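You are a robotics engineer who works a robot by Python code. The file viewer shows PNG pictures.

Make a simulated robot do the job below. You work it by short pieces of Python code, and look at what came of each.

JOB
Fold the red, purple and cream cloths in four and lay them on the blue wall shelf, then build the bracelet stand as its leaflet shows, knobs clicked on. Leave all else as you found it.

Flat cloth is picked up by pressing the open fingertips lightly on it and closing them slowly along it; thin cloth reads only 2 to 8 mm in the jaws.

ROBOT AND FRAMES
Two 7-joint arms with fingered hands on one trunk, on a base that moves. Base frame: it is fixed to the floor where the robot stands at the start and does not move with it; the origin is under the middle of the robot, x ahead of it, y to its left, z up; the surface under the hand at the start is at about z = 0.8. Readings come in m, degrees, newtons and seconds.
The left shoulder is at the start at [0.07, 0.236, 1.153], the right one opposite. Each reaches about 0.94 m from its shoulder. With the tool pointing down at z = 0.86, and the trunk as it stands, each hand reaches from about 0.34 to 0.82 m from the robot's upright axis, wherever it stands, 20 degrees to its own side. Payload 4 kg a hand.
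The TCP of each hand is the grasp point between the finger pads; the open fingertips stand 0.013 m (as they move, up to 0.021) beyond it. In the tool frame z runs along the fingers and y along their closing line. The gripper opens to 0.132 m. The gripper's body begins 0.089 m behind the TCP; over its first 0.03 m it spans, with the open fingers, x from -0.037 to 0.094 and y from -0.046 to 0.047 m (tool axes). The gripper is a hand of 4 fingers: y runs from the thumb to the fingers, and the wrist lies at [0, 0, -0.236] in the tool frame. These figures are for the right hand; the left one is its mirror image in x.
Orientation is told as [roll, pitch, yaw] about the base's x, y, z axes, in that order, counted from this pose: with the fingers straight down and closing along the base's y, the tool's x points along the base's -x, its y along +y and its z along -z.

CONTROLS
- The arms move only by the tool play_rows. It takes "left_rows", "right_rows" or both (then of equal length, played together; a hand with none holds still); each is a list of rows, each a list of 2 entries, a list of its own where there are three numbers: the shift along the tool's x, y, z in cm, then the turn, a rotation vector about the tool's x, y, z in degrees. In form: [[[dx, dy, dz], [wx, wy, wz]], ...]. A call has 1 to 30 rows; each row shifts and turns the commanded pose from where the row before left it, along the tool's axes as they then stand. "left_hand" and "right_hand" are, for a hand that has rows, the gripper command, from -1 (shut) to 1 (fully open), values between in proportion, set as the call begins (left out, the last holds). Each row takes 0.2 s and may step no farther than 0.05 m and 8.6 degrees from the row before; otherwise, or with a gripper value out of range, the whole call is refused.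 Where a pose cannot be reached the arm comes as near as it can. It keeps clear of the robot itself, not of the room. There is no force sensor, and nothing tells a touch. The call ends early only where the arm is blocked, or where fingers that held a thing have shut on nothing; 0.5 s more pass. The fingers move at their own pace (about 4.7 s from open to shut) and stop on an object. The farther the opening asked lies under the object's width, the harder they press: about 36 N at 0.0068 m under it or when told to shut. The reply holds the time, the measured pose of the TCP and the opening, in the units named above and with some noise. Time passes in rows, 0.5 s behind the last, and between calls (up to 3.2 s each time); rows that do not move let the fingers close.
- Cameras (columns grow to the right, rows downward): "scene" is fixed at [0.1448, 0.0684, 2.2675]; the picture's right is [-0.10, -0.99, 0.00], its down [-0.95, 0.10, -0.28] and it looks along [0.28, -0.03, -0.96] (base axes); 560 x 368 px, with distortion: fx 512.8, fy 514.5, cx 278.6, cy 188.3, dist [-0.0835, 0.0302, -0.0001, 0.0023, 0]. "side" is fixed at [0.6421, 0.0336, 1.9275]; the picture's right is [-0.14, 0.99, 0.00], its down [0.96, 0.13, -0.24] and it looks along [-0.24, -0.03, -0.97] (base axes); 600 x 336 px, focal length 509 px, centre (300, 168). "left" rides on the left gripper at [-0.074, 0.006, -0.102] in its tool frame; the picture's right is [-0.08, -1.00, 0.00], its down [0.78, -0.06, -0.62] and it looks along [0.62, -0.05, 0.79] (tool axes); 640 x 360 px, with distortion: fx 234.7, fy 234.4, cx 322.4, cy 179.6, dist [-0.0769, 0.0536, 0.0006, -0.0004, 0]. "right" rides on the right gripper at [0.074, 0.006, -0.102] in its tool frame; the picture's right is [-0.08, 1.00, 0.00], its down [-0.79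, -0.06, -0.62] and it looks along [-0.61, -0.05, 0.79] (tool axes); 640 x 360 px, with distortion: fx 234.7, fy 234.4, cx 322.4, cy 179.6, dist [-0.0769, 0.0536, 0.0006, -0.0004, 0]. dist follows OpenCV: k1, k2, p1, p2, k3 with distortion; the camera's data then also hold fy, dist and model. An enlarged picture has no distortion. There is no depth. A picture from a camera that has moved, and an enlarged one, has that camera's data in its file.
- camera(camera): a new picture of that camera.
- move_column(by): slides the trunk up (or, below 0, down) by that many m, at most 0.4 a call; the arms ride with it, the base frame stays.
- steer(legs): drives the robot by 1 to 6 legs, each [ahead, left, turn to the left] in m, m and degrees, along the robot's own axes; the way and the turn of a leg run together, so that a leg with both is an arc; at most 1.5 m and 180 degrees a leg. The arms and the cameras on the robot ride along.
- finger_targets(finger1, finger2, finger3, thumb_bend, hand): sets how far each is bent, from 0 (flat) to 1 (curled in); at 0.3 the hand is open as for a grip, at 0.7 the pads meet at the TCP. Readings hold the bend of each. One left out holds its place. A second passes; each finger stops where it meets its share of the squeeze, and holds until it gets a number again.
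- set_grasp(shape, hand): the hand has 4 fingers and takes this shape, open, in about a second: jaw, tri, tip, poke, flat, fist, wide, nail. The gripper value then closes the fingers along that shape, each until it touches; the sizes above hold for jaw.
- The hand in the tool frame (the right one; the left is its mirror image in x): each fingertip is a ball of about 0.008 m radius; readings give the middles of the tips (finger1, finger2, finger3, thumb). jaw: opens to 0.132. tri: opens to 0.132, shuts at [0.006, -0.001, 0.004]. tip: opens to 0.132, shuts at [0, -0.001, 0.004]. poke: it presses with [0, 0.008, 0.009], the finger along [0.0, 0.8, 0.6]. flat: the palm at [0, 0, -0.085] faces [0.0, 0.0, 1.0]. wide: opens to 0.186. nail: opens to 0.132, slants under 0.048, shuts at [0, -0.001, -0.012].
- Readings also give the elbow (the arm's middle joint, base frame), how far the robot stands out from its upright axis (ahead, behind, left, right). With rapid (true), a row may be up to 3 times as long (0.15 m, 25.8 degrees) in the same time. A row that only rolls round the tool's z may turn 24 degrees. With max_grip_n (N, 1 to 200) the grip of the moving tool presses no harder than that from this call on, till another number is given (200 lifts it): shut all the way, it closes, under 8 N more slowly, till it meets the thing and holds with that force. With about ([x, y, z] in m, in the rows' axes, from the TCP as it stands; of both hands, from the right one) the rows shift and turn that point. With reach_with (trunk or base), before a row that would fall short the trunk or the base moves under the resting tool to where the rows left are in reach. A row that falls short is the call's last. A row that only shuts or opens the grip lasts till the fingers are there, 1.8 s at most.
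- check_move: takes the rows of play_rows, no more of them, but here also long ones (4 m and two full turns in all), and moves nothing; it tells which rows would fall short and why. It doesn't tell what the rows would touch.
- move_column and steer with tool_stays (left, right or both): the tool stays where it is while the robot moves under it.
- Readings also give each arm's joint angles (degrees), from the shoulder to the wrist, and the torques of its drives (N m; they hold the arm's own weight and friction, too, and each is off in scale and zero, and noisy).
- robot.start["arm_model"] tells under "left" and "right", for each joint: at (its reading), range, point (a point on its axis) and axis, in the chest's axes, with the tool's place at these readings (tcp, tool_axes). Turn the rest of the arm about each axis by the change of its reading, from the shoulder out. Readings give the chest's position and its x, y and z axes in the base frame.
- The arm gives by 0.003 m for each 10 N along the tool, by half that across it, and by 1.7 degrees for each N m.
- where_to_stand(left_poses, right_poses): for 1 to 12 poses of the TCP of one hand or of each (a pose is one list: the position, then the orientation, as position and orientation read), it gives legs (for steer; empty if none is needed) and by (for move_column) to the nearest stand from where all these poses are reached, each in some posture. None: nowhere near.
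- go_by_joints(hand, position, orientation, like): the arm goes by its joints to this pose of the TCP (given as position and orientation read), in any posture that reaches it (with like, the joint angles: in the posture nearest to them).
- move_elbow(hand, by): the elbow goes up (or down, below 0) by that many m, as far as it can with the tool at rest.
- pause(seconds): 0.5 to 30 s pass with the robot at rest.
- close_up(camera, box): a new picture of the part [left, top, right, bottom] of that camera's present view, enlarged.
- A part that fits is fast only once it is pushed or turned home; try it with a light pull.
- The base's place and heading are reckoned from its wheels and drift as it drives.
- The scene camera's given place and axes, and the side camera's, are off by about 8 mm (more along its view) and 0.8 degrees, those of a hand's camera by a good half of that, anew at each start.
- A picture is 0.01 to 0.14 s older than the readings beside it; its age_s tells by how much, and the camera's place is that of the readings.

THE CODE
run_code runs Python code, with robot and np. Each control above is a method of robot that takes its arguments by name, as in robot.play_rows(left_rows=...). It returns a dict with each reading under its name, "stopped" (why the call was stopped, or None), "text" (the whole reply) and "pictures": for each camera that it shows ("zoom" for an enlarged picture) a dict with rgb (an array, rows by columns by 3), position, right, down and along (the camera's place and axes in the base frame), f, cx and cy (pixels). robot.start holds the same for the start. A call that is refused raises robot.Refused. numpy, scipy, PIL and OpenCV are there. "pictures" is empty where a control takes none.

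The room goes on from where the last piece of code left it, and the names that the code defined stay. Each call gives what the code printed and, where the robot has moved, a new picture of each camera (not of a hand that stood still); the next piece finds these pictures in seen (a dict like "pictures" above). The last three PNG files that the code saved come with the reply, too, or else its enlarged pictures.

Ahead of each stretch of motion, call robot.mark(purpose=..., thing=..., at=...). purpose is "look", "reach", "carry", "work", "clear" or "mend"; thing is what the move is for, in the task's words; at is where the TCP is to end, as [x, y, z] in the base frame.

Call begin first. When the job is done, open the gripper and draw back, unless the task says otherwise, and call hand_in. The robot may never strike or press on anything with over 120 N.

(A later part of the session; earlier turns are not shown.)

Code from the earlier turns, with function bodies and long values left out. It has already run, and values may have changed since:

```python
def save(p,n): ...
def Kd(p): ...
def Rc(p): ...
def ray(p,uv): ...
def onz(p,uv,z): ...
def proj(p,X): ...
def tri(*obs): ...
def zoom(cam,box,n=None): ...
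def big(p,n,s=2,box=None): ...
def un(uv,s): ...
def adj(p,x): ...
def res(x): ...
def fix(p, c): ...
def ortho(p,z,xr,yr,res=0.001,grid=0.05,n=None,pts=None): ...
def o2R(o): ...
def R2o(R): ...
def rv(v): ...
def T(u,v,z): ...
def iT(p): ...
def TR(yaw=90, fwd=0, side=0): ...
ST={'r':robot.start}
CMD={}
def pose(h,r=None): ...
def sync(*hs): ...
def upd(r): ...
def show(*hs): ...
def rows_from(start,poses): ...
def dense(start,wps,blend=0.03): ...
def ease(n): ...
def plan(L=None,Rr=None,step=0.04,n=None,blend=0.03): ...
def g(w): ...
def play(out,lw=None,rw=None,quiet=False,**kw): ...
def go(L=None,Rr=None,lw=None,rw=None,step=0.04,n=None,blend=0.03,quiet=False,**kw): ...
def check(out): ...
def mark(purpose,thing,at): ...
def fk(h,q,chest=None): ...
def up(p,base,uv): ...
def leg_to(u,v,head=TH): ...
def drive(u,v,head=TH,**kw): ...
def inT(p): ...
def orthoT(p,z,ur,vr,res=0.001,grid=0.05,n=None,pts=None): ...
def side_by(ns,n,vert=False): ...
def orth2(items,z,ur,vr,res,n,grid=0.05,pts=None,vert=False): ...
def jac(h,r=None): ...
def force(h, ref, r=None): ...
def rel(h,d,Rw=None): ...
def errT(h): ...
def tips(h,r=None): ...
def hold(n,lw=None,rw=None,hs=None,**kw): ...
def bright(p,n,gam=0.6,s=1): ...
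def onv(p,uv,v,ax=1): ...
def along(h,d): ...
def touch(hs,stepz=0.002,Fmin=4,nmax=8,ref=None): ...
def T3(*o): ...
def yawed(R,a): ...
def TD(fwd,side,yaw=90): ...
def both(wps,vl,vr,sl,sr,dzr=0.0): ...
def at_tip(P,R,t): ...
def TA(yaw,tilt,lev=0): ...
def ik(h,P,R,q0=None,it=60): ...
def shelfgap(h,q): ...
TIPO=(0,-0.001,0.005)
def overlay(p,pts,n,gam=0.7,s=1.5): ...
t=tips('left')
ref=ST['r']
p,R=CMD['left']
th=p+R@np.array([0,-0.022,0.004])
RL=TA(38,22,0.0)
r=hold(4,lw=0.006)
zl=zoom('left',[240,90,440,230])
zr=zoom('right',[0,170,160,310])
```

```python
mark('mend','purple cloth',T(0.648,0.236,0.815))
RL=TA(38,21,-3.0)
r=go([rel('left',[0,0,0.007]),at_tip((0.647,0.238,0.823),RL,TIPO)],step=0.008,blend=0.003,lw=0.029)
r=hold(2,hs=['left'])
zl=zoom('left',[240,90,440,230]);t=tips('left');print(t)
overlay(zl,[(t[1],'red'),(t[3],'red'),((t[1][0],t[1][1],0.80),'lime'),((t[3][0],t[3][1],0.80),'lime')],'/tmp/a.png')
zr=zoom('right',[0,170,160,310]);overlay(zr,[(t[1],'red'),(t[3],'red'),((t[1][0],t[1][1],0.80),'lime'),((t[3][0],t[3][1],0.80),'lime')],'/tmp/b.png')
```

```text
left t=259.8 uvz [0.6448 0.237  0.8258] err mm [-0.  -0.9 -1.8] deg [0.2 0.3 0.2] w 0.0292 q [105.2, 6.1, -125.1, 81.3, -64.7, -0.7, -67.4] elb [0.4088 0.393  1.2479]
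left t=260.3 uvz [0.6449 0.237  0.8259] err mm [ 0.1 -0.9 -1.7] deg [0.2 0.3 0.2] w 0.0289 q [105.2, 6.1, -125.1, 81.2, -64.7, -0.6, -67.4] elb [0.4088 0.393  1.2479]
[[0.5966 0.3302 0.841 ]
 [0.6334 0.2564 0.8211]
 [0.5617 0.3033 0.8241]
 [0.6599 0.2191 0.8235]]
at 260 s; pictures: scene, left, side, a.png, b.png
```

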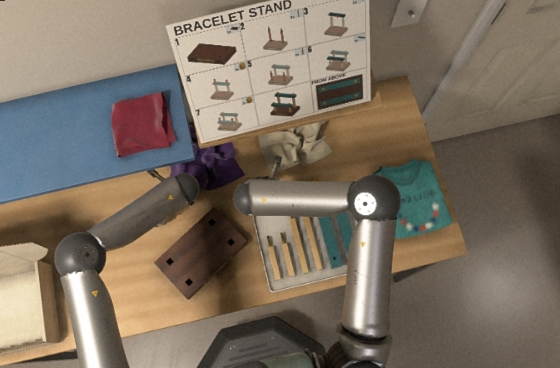

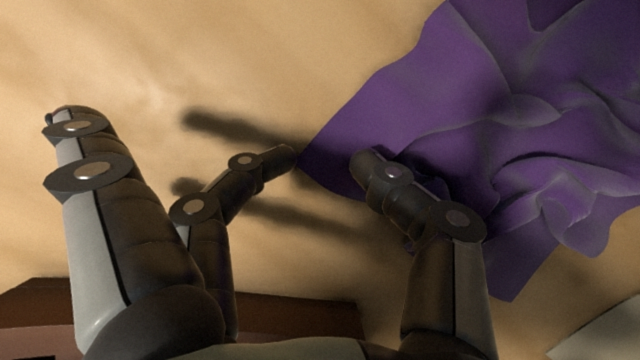

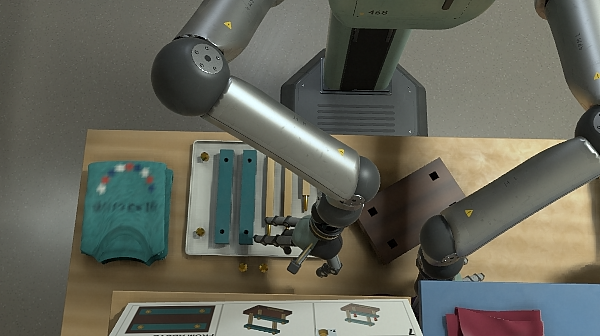

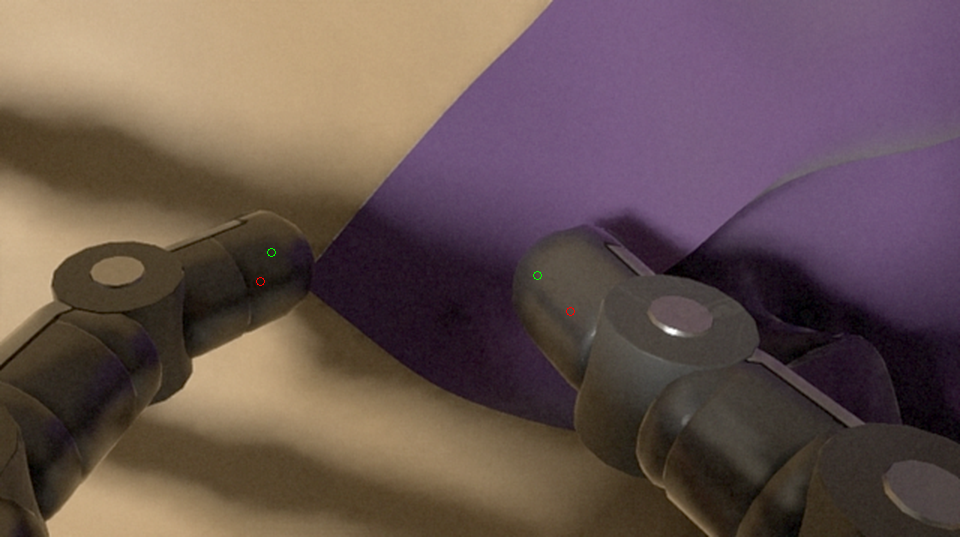

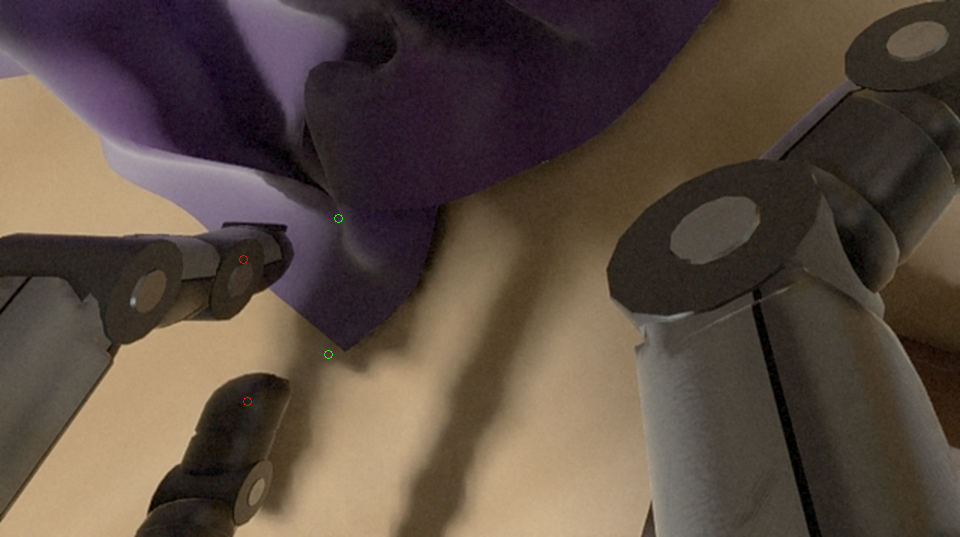

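```python
c=T3((zl,un((300,283),1.5)),(zr,un((346,351),1.5)));c2=iT(onz(zl,un((300,283),1.5),0.805));print(c2)
yv=np.array([-np.sin(np.radians(38)),np.cos(np.radians(38)),0])
fin=c2+yv*0.008;mid=fin-yv*0.0245;print(fin,mid)
ref=ST['r']
r=go([at_tip((mid[0]-0.0005,mid[1]+0.001,0.816),RL,TIPO),at_tip((mid[0]-0.0005,mid[1]+0.001,0.8075),RL,TIPO)],step=0.008,blend=0.003)
print(tips('left'),force('left',ref))
zl=zoom('left',[240,90,440,230]);bright(zl,'/tmp/a.png',0.6,1.5)
zr=zoom('right',[0,170,160,310]);bright(zr,'/tmp/b.png',0.6,1.5)
```

```text
[0.6317 0.2498 0.8007] [0.0009, 0.0009]
[0.6335 0.2501 0.805 ]
[0.6285 0.2564 0.805 ] [0.6436 0.2371 0.805 ]
left t=261.3 uvz [0.6407 0.2381 0.8142] err mm [-0.3  0.1  2.1] deg [0.4 0.3 0.3] w 0.0302 q [104.0, 6.0, -125.6, 81.3, -64.3, -1.8, -67.0] elb [0.4109 0.3927 1.2408]
[[0.5923 0.3312 0.8295]
 [0.6282 0.2569 0.8102]
 [0.5574 0.3043 0.8125]
 [0.6557 0.2202 0.8118]] [-0.8707  1.2998  7.5376]
at 261 s; pictures: scene, left, side, a.png, b.png
```

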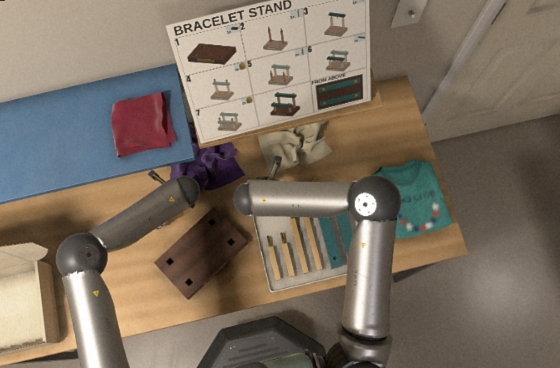

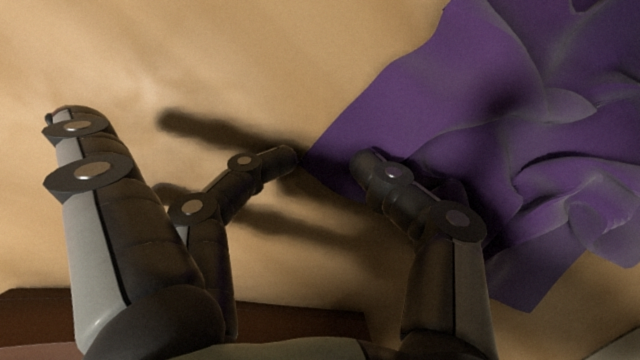

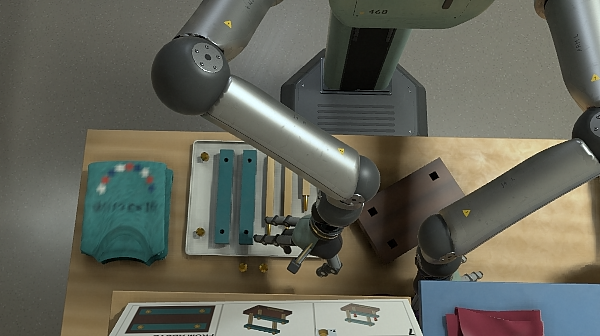

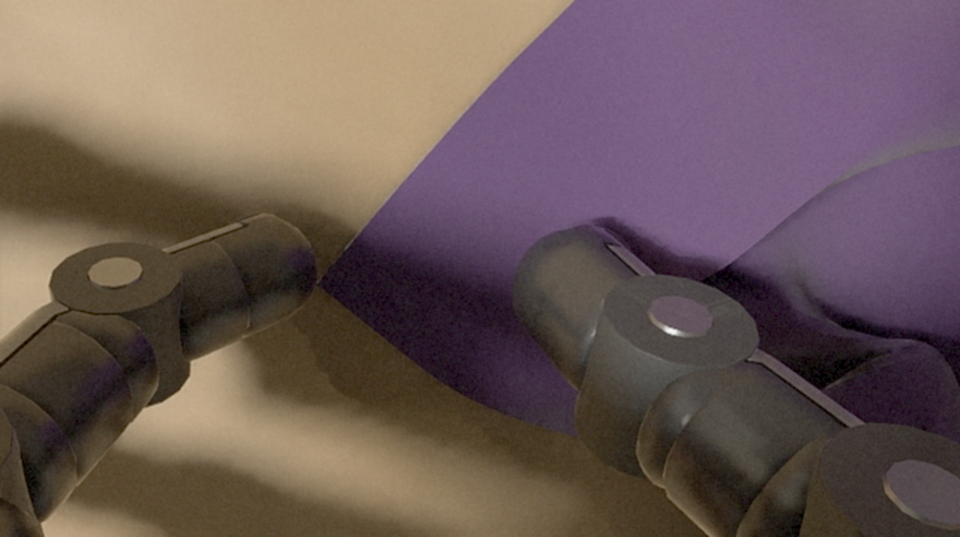

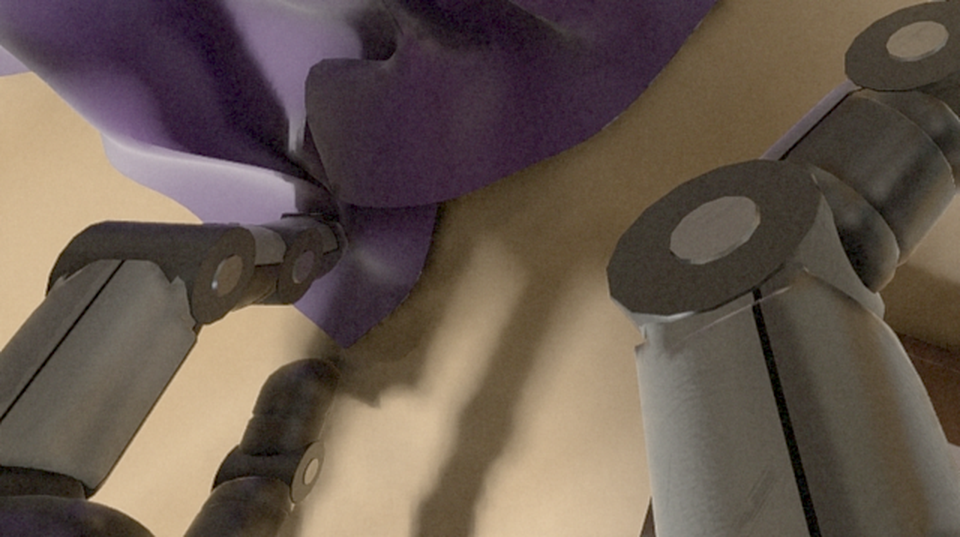

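```python
r=hold(6,lw=0.0)
print(tips('left'),force('left',ref),r['left_bend'])
zl=zoom('left',[240,90,440,230]);bright(zl,'/tmp/a.png',0.6,1.5)
zr=zoom('right',[0,170,160,310]);bright(zr,'/tmp/b.png',0.6,1.5)
```

```text
left t=265.8 uvz [0.6411 0.2365 0.8157] err mm [ 0.2 -1.4  3.6] deg [ 0.3  0.1 -0.1] w 0.0 q [104.2, 6.0, -125.5, 81.5, -64.1, -1.9, -67.2] elb [0.411  0.3927 1.2419]
[[0.6131 0.313  0.8171]
 [0.6384 0.2437 0.8098]
 [0.5697 0.2942 0.8054]
 [0.6451 0.234  0.8118]] [-1.8217  0.3025 13.0097] [0.26, 0.7, 0.13, 0.7]
at 266 s; pictures: scene, left, side, a.png, b.png
```

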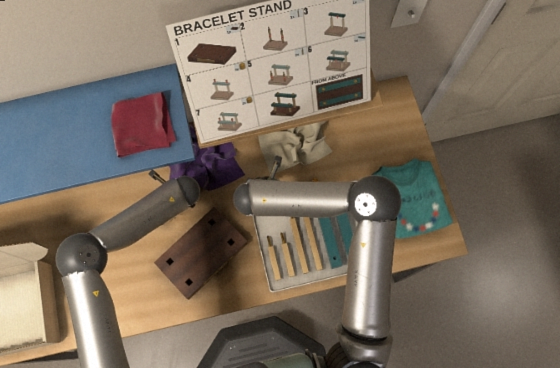

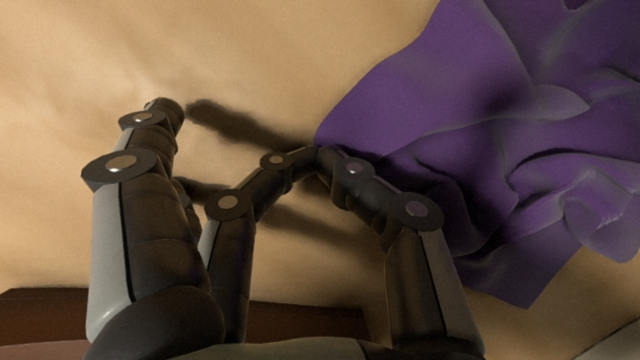

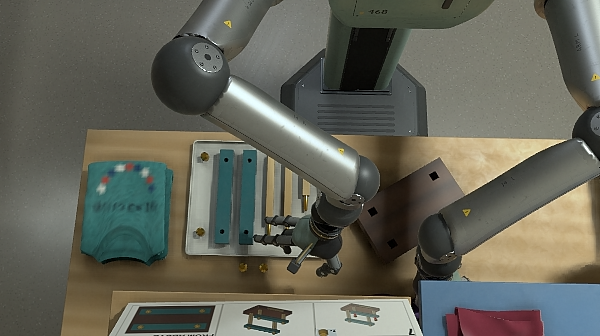

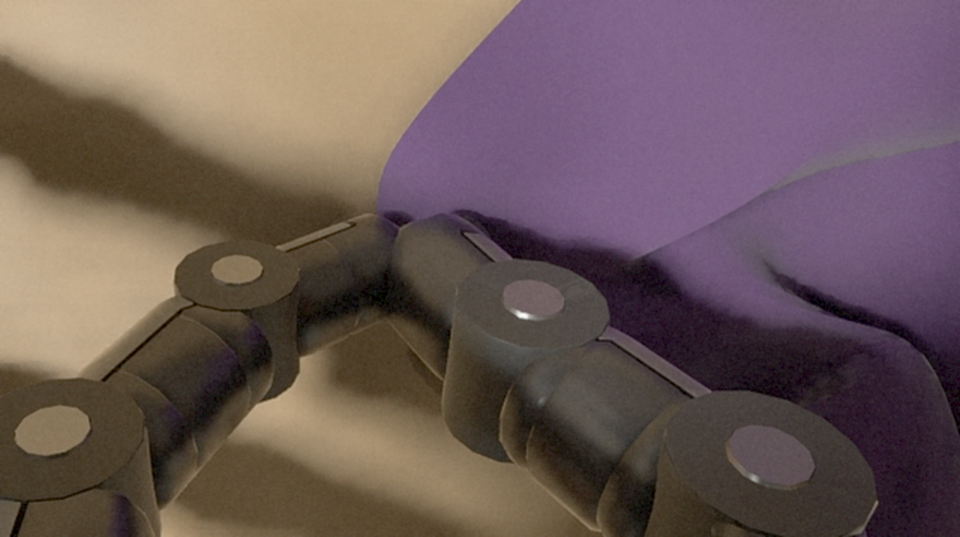

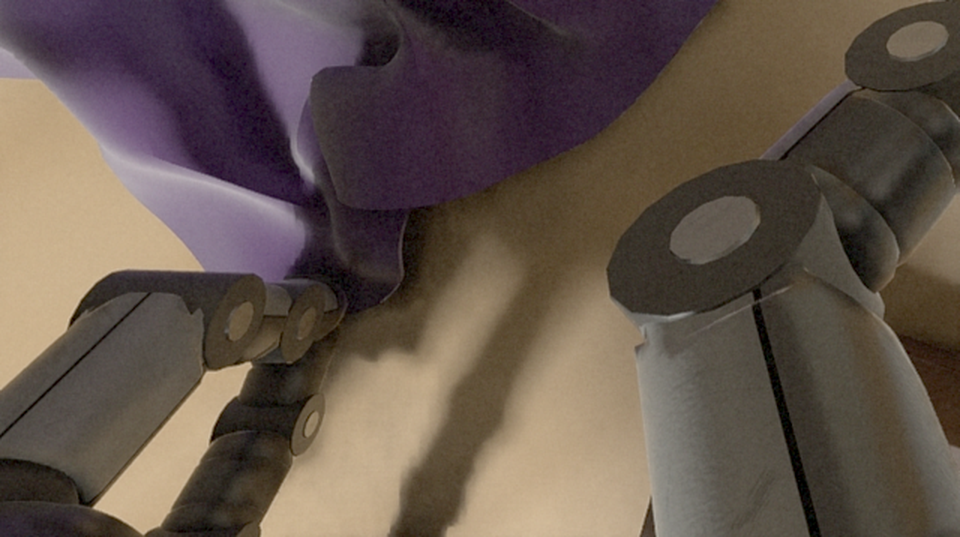

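```python
mark('mend','purple cloth',T(0.643,0.225,0.815))
RL=TA(0,17,-1.2)
r=go([rel('left',[0,0,0.010]),at_tip((0.643,0.228,0.826),RL,TIPO)],step=0.015,blend=0.004)
print(r['left_gripper_width'])
zl=zoom('left',[240,90,440,230]);bright(zl,'/tmp/c.png',0.6,1.5)
r=hold(5,lw=0.036)
print(shelfgap('left',np.array(r['left_joint angles'])))
zl=zoom('left',[220,80,460,240]);t=tips('left');print(t)
overlay(zl,[(t[1],'red'),(t[3],'red'),((t[1][0],t[1][1],0.802),'lime'),((t[3][0],t[3][1],0.802),'lime')],'/tmp/a.png')
zr=zoom('right',[0,170,160,310]);overlay(zr,[(t[1],'red'),(t[3],'red'),((t[1][0],t[1][1],0.80),'lime'),((t[3][0],t[3][1],0.80),'lime')],'/tmp/b.png')
```

```text
left t=269.7 uvz [0.6417 0.2291 0.8294] err mm [ 0.2 -0.  -1.4] deg [ 0.2 -0.1  0.1] w 0.0 q [107.3, 14.3, -125.6, 87.7, -53.5, 1.6, -106.0] elb [0.402  0.4435 1.2581]
0.0
left t=271.5 uvz [0.6417 0.229  0.8293] err mm [ 0.1 -0.1 -1.5] deg [ 0.2 -0.1  0.2] w 0.0375 q [107.3, 14.3, -125.6, 87.7, -53.5, 1.6, -106.0] elb [0.4019 0.4422 1.2579]
{'j6': np.float64(0.064), 'j5': np.float64(0.074), 'fore': np.float64(0.074), 'P5': array([0.544, 0.234, 1.132]), 'P6': array([0.569, 0.233, 1.057]), 'elb': array([0.403, 0.444, 1.258])}
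[[0.6607 0.3313 0.8452]
 [0.6431 0.2552 0.8243]
 [0.6163 0.3304 0.8311]
 [0.642  0.2004 0.8271]]
at 272 s; pictures: scene, left, side, c.png, a.png, b.png
```

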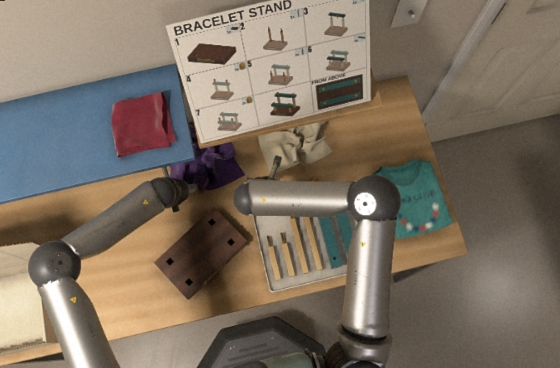

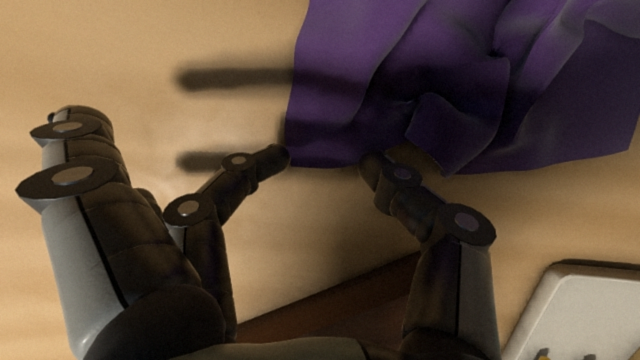

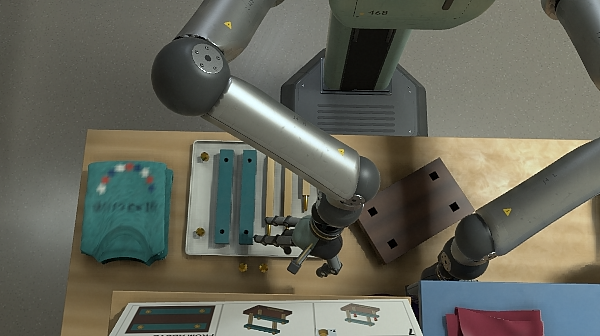

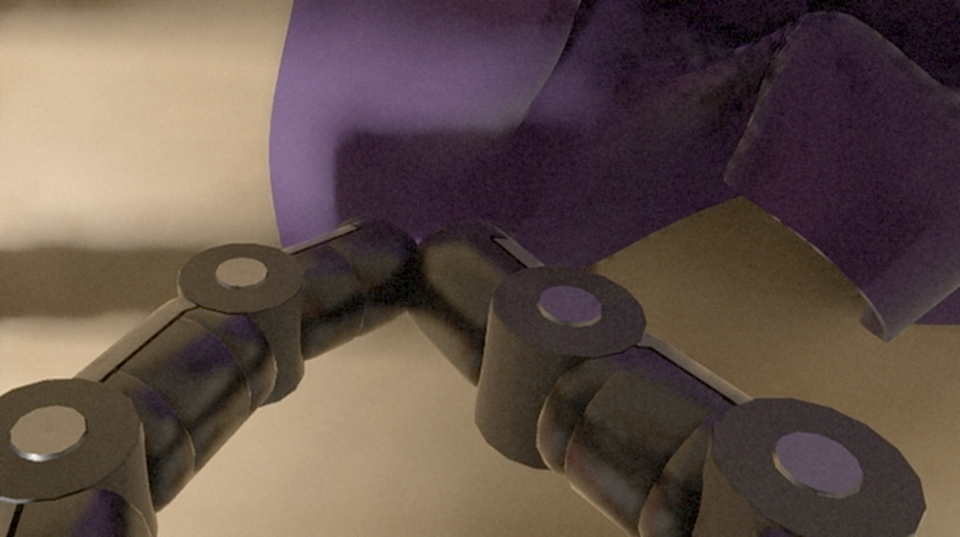

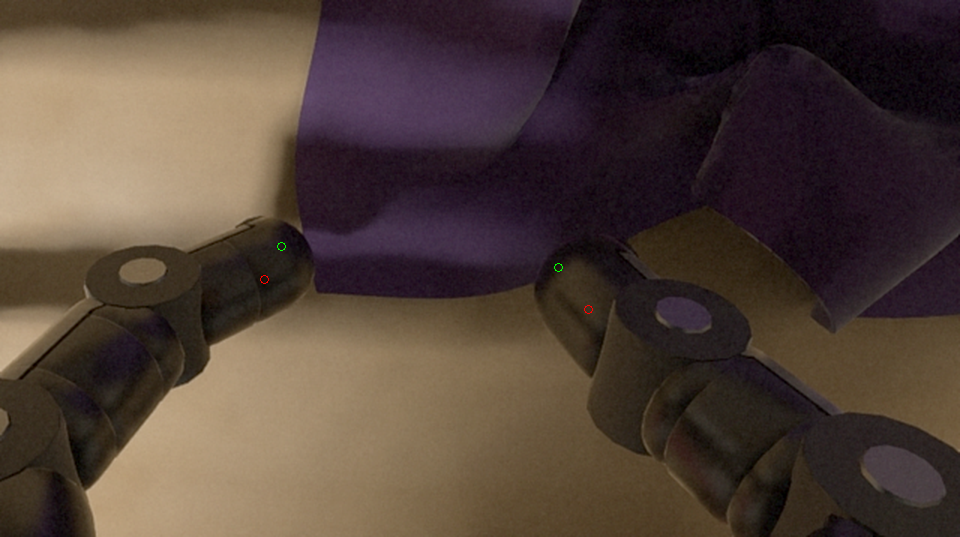

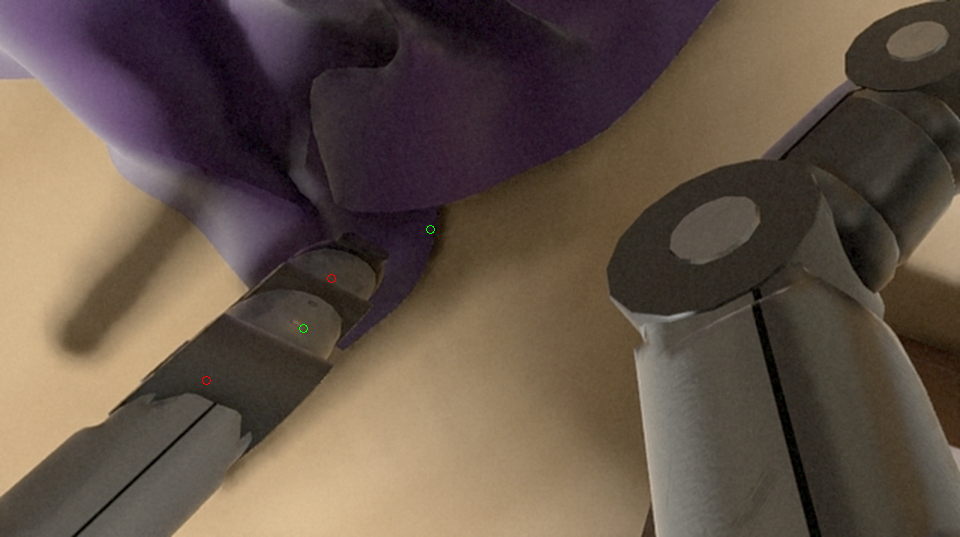

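```python
for uv in((316,291),(298,190),(450,298),(540,284),(630,236),(705,208),(500,150)): print(uv,iT(onz(zl,un(uv,1.5),0.803)))
ref=ST['r'];RL=TA(8,17,-1.2)
r=go([at_tip((0.6515,0.2185,0.817),RL,TIPO),at_tip((0.6515,0.2185,0.8065),RL,TIPO)],step=0.008,blend=0.003)
print(tips('left'),force('left',ref))
zl=zoom('left',[220,80,460,240]);bright(zl,'/tmp/a.png',0.55,1.5)
zr=zoom('right',[0,170,160,310]);bright(zr,'/tmp/b.png',0.6,1.5)
```

```text
(316, 291) [0.6346 0.2483 0.803 ]
(298, 190) [0.6544 0.2522 0.803 ]
(450, 298) [0.6347 0.2216 0.803 ]
(540, 284) [0.6387 0.2038 0.803 ]
(630, 236) [0.6496 0.1873 0.803 ]
(705, 208) [0.656  0.1736 0.803 ]
(500, 150) [0.6644 0.2147 0.803 ]
left t=273.8 uvz [0.6507 0.2175 0.8142] err mm [ 0.8 -1.9  2.9] deg [ 0.1 -0.3 -0. ] w 0.0362 q [104.1, 10.4, -124.8, 82.1, -55.6, 0.9, -99.1] elb [0.4091 0.4192 1.241 ]
[[0.6555 0.3215 0.8298]
 [0.6494 0.2392 0.81  ]
 [0.6126 0.3131 0.8152]
 [0.6561 0.1909 0.8115]] [ 0.3559 -2.8599  8.8671]
at 275 s; pictures: scene, left, side, a.png, b.png
```

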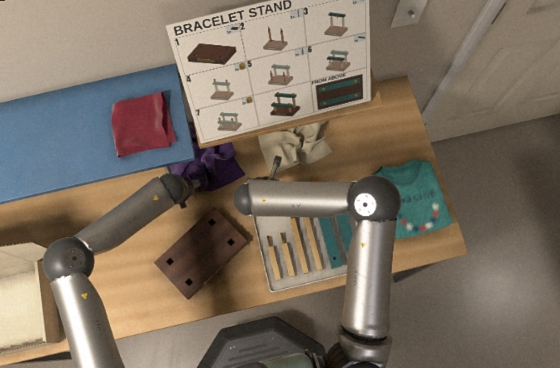

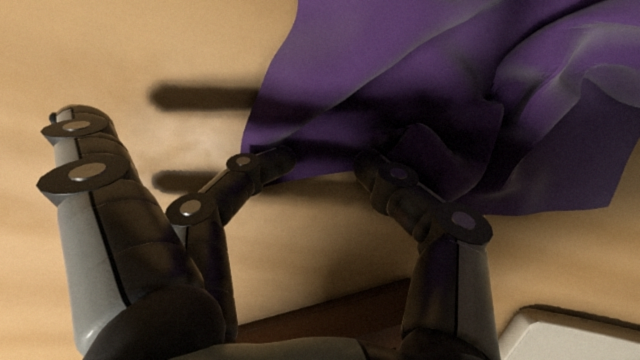

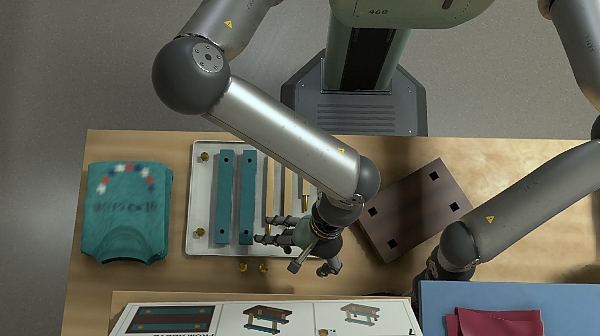

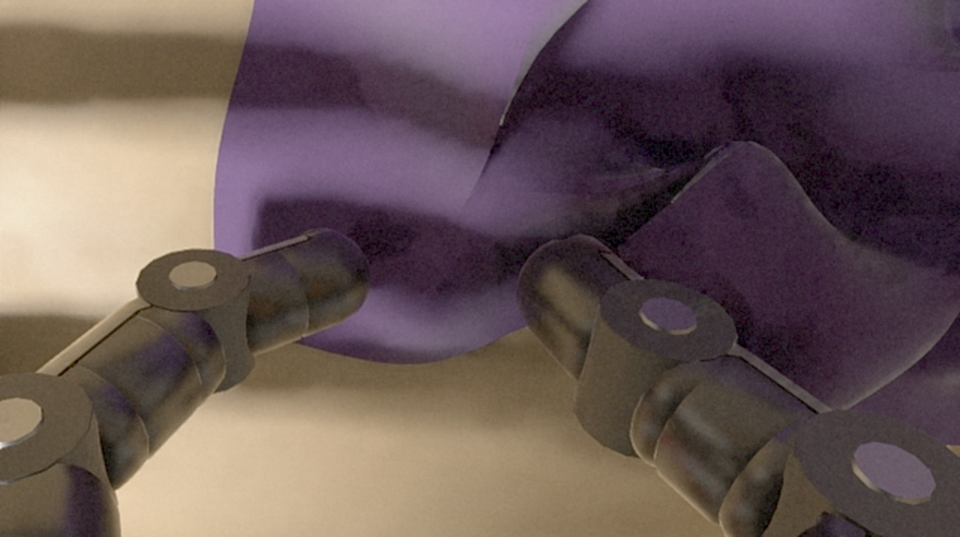

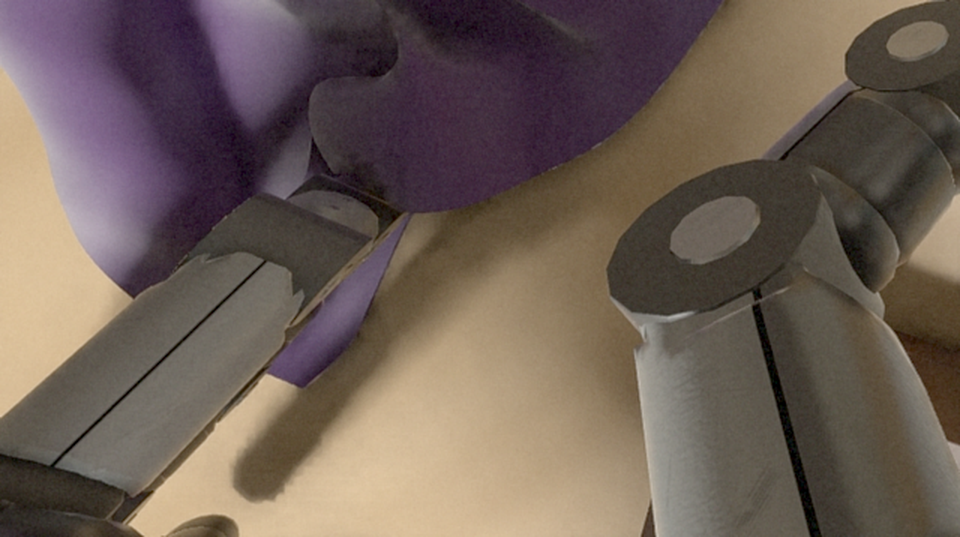

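```python
r=hold(6,lw=0.0)
print(tips('left'),force('left',ref),r['left_bend'])
zl=zoom('left',[220,80,460,240]);bright(zl,'/tmp/a.png',0.55,1.5)
zr=zoom('right',[0,170,160,310]);bright(zr,'/tmp/b.png',0.6,1.5)
```

```text
left t=279.3 uvz [0.6508 0.2156 0.8161] err mm [ 0.9 -3.8  4.8] deg [-0.3 -0.1  0. ] w 0.0 q [104.2, 10.4, -124.6, 81.9, -55.6, 1.5, -99.3] elb [0.4091 0.4192 1.241 ]
[[0.6619 0.3021 0.8196]
 [0.6522 0.2209 0.8106]
 [0.6181 0.2939 0.8055]
 [0.6532 0.2029 0.8119]] [-0.3112 -4.0634 13.5824] [0.17, 0.71, 0.23, 0.7]
at 279 s; pictures: scene, left, side, a.png, b.png
```

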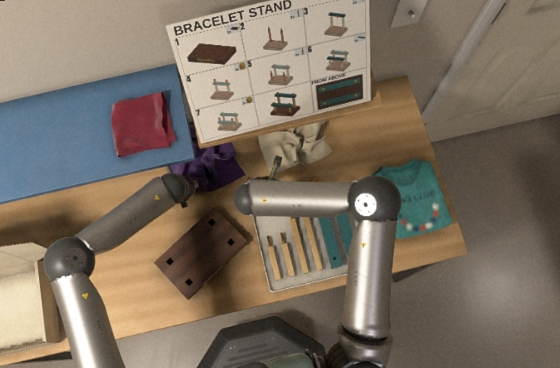

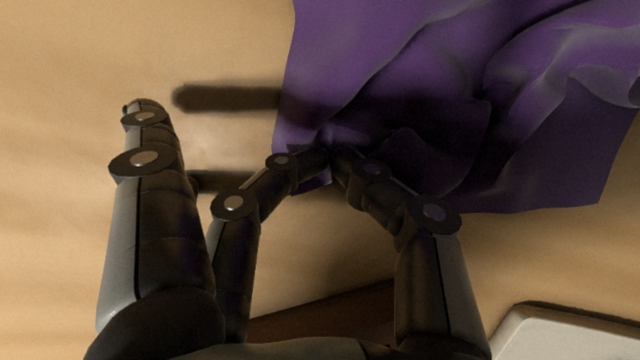

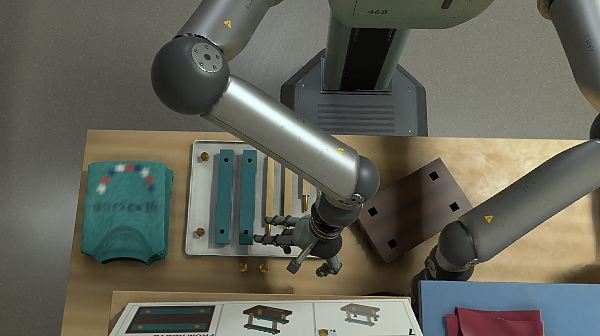

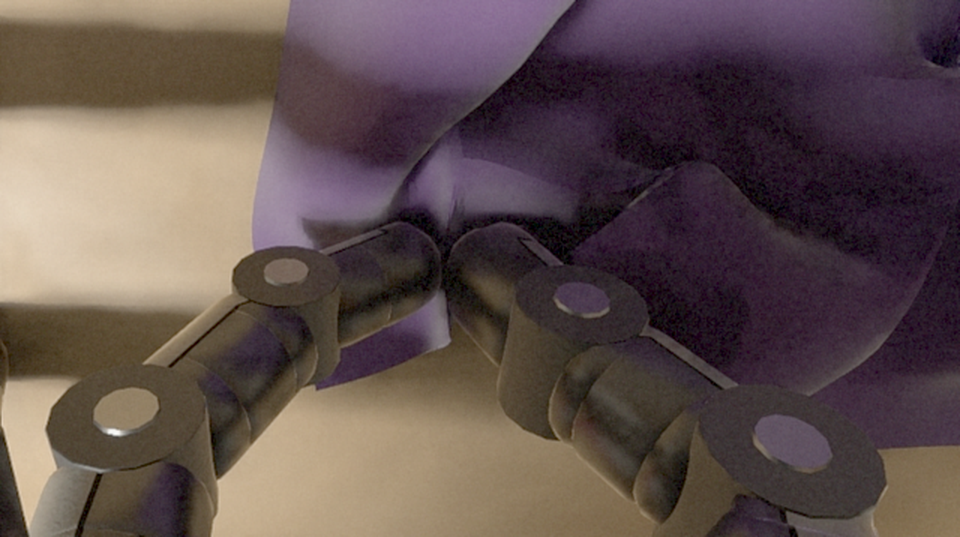

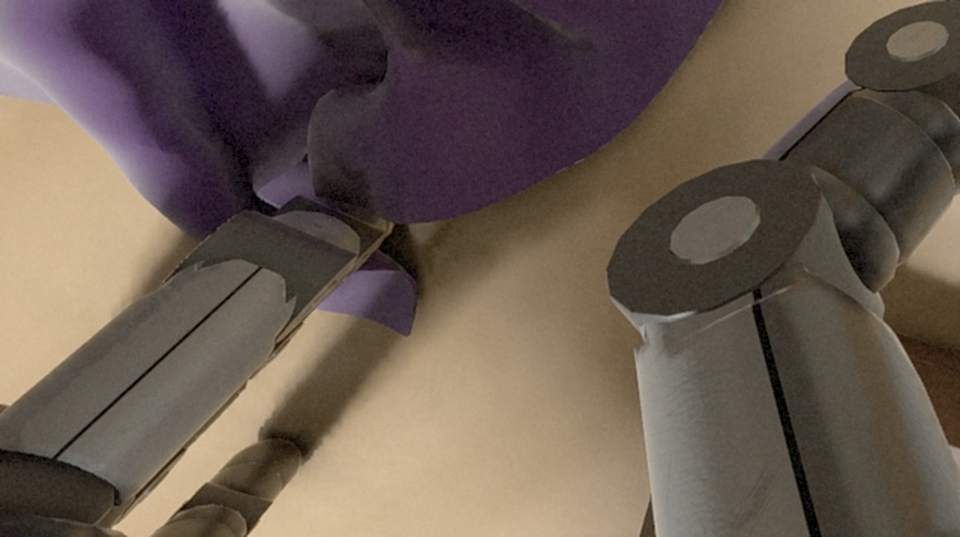

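```python
mark('work','purple cloth',T(0.635,0.245,0.85))
r=go([rel('left',[0,0,0.02]),(T(0.635,0.240,0.85),TR(10,20,-8))],step=0.012,blend=0.008)
print(tips('left'),r['left_bend'])
zl=zoom('left',[200,60,480,260]);bright(zl,'/tmp/a.png',0.55,1.5)
zr=zoom('right',[0,60,280,320]);bright(zr,'/tmp/b.png',0.6,1.5)
```

```text
left t=281.5 uvz [0.6356 0.2392 0.8485] err mm [ 0.6 -0.8 -1.5] deg [ 0.3  0.  -0. ] w 0.0 q [107.4, 23.9, -121.7, 95.6, -50.6, -3.3, -97.0] elb [0.3876 0.4986 1.2562]
[[0.6425 0.3281 0.8383]
 [0.6371 0.2436 0.8423]
 [0.6028 0.3094 0.8227]
 [0.6386 0.2261 0.8465]] [0.17, 0.71, 0.26, 0.7]
at 282 s; pictures: scene, left, side, a.png, b.png
```

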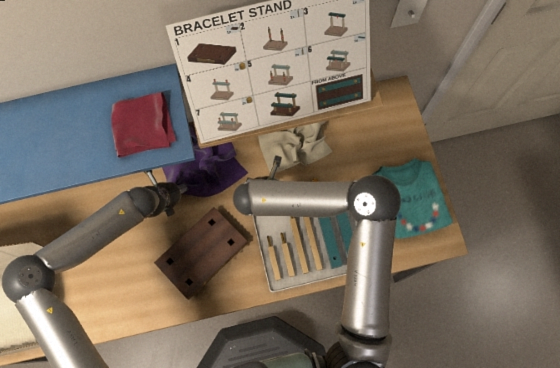

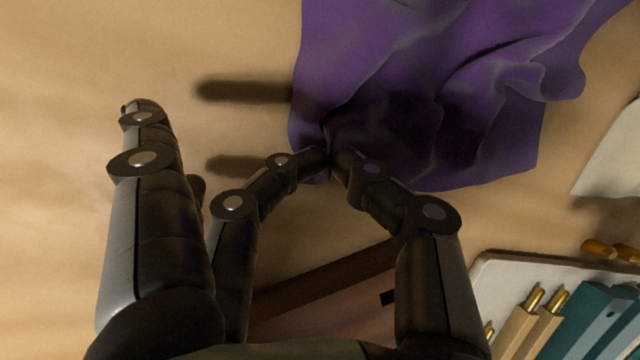

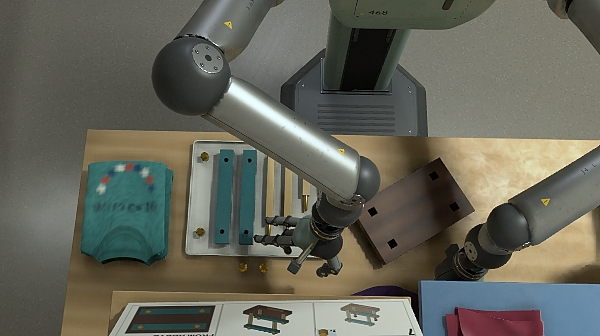

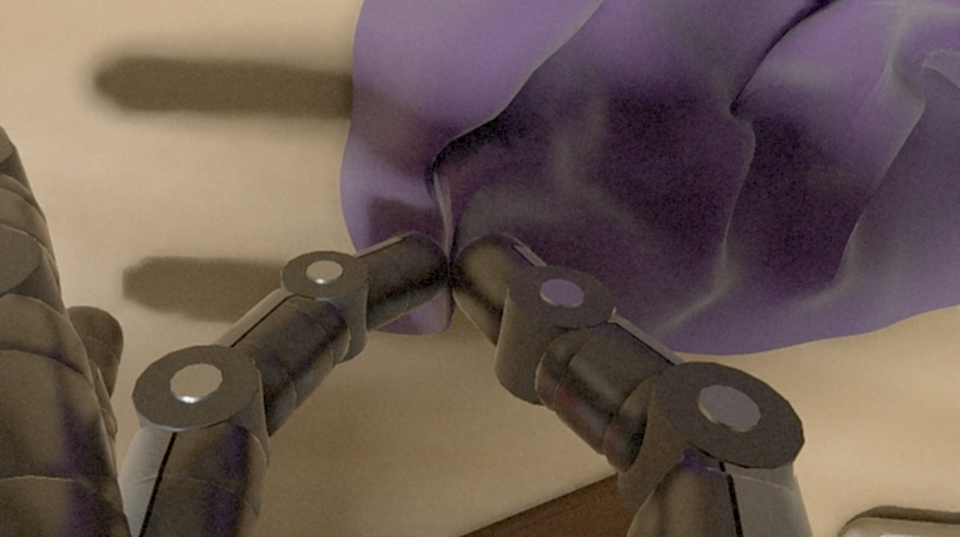

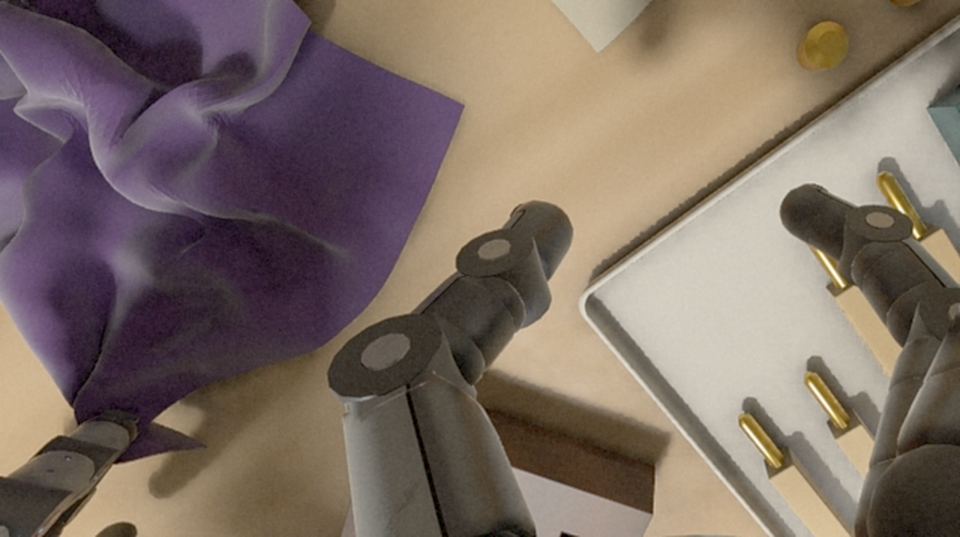

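```python
for uv in((464,105),(312,32),(425,195),(385,280),(330,338),(207,447)): print(uv,iT(onz(zr,un(uv,1.5),0.806)))
zs=zoom('scene',[150,130,270,220])
orth2([zr,fix(zs,'scene')],0.806,(0.58,0.76),(-0.02,0.22),0.0004,'/tmp/a.png',0.02)
for yaw in(180,195,205):
  for tilt in(15,19):
    q,n=ik('right',T(0.662,0.052,0.82),TA(yaw,-tilt));print(yaw,tilt,q.round(),round(n,4),shelfgap('right',q))
```

```text
(464, 105) [0.6592 0.0173 0.806 ]
(312, 32) [0.7201 0.0495 0.806 ]
(425, 195) [0.6405 0.059  0.806 ]
(385, 280) [0.622  0.1036 0.806 ]
(330, 338) [0.6166 0.1479 0.806 ]
(207, 447) [0.6117 0.2489 0.806 ]
180 15 [ 108.   11. -131.   81.  -50.    9. -108.] 0.0 {'j6': np.float64(0.071), 'j5': np.float64(0.078), 'fore': np.float64(0.078), 'P5': array([0.567, 0.056, 1.123]), 'P6': array([0.599, 0.052, 1.051]), 'elb': array([ 0.405, -0.129,  1.26 ])}
180 19 [ 108.   12. -132.   85.  -48.    3. -106.] 0.0 {'j6': np.float64(0.085), 'j5': np.float64(0.091), 'fore': np.float64(0.091), 'P5': array([0.554, 0.053, 1.119]), 'P6': array([0.583, 0.052, 1.046]), 'elb': array([ 0.403, -0.137,  1.262])}
195 15 [ 109.   13. -133.   82.  -45.   11. -123.] 0.0 {'j6': np.float64(0.07), 'j5': np.float64(0.077), 'fore': np.float64(0.077), 'P5': array([0.568, 0.036, 1.122]), 'P6': array([0.601, 0.036, 1.051]), 'elb': array([ 0.402, -0.143,  1.264])}
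195 19 [ 109.   15. -133.   86.  -42.    5. -121.] 0.0 {'j6': np.float64(0.084), 'j5': np.float64(0.09), 'fore': np.float64(0.09), 'P5': array([0.555, 0.027, 1.119]), 'P6': array([0.585, 0.032, 1.046]), 'elb': array([ 0.399, -0.155,  1.266])}
205 15 [ 109.   14. -134.   82.  -42.   13. -133.] 0.0001 {'j6': np.float64(0.067), 'j5': np.float64(0.075), 'fore': np.float64(0.075), 'P5': array([0.57 , 0.023, 1.122]), 'P6': array([0.604, 0.026, 1.051]), 'elb': array([ 0.4  , -0.149,  1.265])}
205 19 [ 110.   16. -134.   87.  -39.    7. -132.] 0.0 {'j6': np.float64(0.08), 'j5': np.float64(0.087), 'fore': np.float64(0.087), 'P5': array([0.558, 0.012, 1.118]), 'P6': array([0.59 , 0.02 , 1.046]), 'elb': array([ 0.396, -0.165,  1.267])}
at 282 s; pictures: a.png
```

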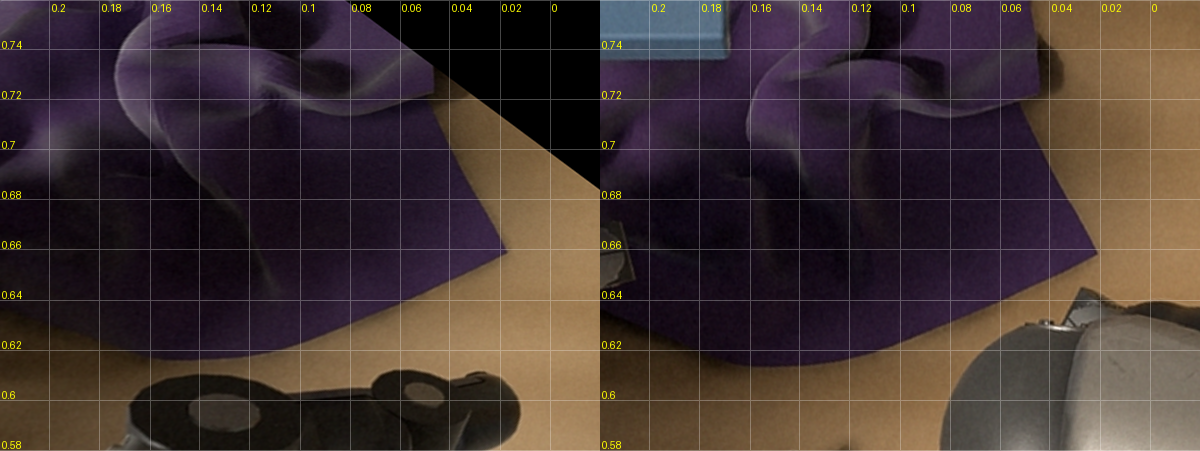

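```python
mark('reach','purple cloth',T(0.657,0.053,0.818))
RR=TA(201,-13,-0.6)
out=plan(None,[(T(0.625,0.02,0.862),TA(185,-18)),at_tip((0.658,0.0535,0.828),RR,TIPO)],step=0.03)
c=check(out)
r=play(out,rw=0.036)
t=tips('right');print(t,shelfgap('right',np.array(r['right_joint angles'])))
zr=zoom('right',[200,80,440,240])
overlay(zr,[(t[1],'red'),(t[3],'red'),((t[1][0],t[1][1],0.806),'lime'),((t[3][0],t[3][1],0.806),'lime')],'/tmp/a.png')
zl=zoom('left',[440,90,640,260]);overlay(zl,[(t[1],'red'),(t[3],'red'),((t[1][0],t[1][1],0.803),'lime'),((t[3][0],t[3][1],0.803),'lime')],'/tmp/b.png')
```

```text
every row is in reach
right fingertips at the last pose, as now bent (base frame): [[0.711, 0.052, 0.846], [0.665, 0.098, 0.827], [0.672, 0.028, 0.838], [0.628, 0.167, 0.829]]
right t=284.6 uvz [0.6573 0.0512 0.832 ] err mm [ 0.  -0.9 -0.9] deg [0.1 0.2 0. ] w 0.0354 q [106.5, 16.2, -126.0, 80.7, -51.3, 11.7, -133.7] elb [ 0.4002 -0.161   1.252 ]
[[ 0.7125 -0.0362  0.8453]
 [ 0.668   0.0274  0.8273]
 [ 0.6713 -0.054   0.8366]
 [ 0.6471  0.0776  0.8292]] {'j6': np.float64(0.056), 'j5': np.float64(0.069), 'fore': np.float64(0.069), 'P5': array([0.576, 0.028, 1.137]), 'P6': array([0.606, 0.029, 1.065]), 'elb': array([ 0.401, -0.161,  1.252])}
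at 285 s; pictures: scene, right, side, a.png, b.png
```

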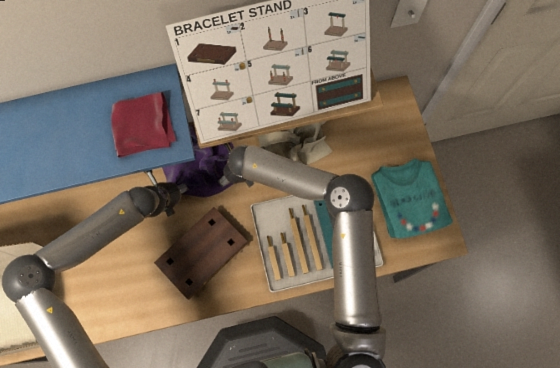

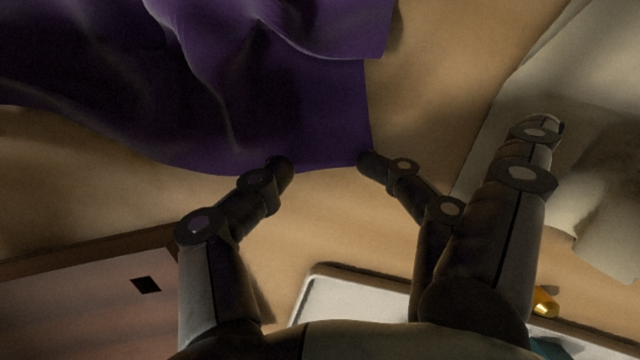

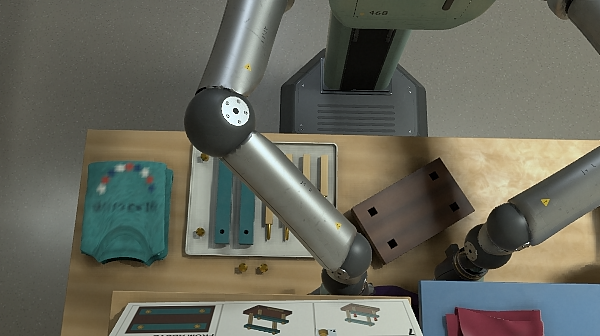

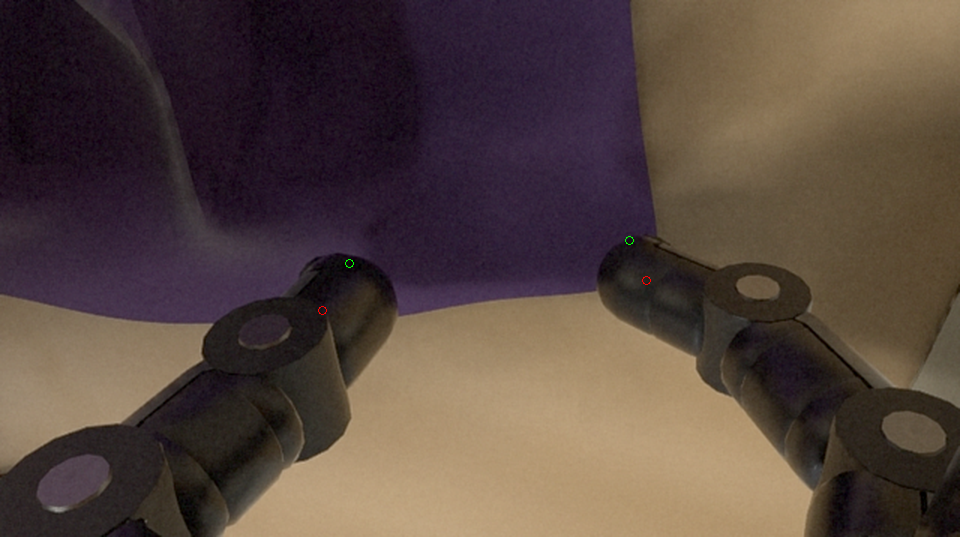

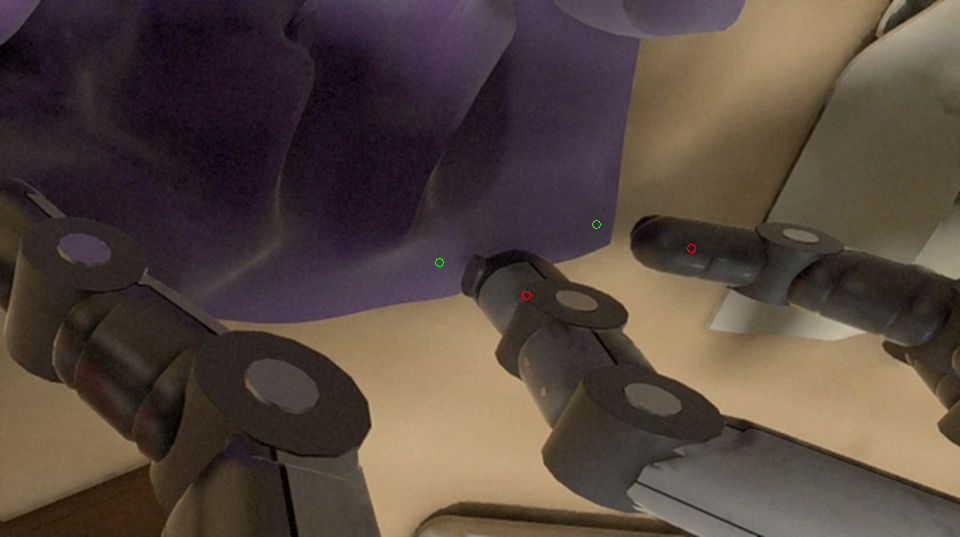

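```python
ref=ST['r']
r=go(None,[at_tip((0.6585,0.0545,0.8135),RR,TIPO)],step=0.008)
F=force('right',ref);print(tips('right'),F)
if F[2]<7: touch(['right'],0.0018,7,3,ref)
print(tips('right'))
zr=zoom('right',[200,80,440,240]);bright(zr,'/tmp/a.png',0.55,1.5)
zl=zoom('left',[440,90,640,260]);bright(zl,'/tmp/b.png',0.55,1.5)
```

```text
right t=285.3 uvz [0.6581 0.0518 0.8205] err mm [ 0.3 -1.3  2.1] deg [-0.  -0.1 -0. ] w 0.0362 q [105.2, 15.7, -126.3, 79.9, -50.5, 10.7, -133.7] elb [ 0.4026 -0.1581  1.245 ]
[[ 0.7131 -0.0356  0.8344]
 [ 0.6687  0.0279  0.816 ]
 [ 0.6719 -0.0533  0.8255]
 [ 0.6479  0.0782  0.8176]] [-0.9426 -1.4511  7.0352]
[[ 0.7131 -0.0356  0.8344]
 [ 0.6687  0.0279  0.816 ]
 [ 0.6719 -0.0533  0.8255]
 [ 0.6479  0.0782  0.8176]]
at 285 s; pictures: scene, right, side, a.png, b.png
```

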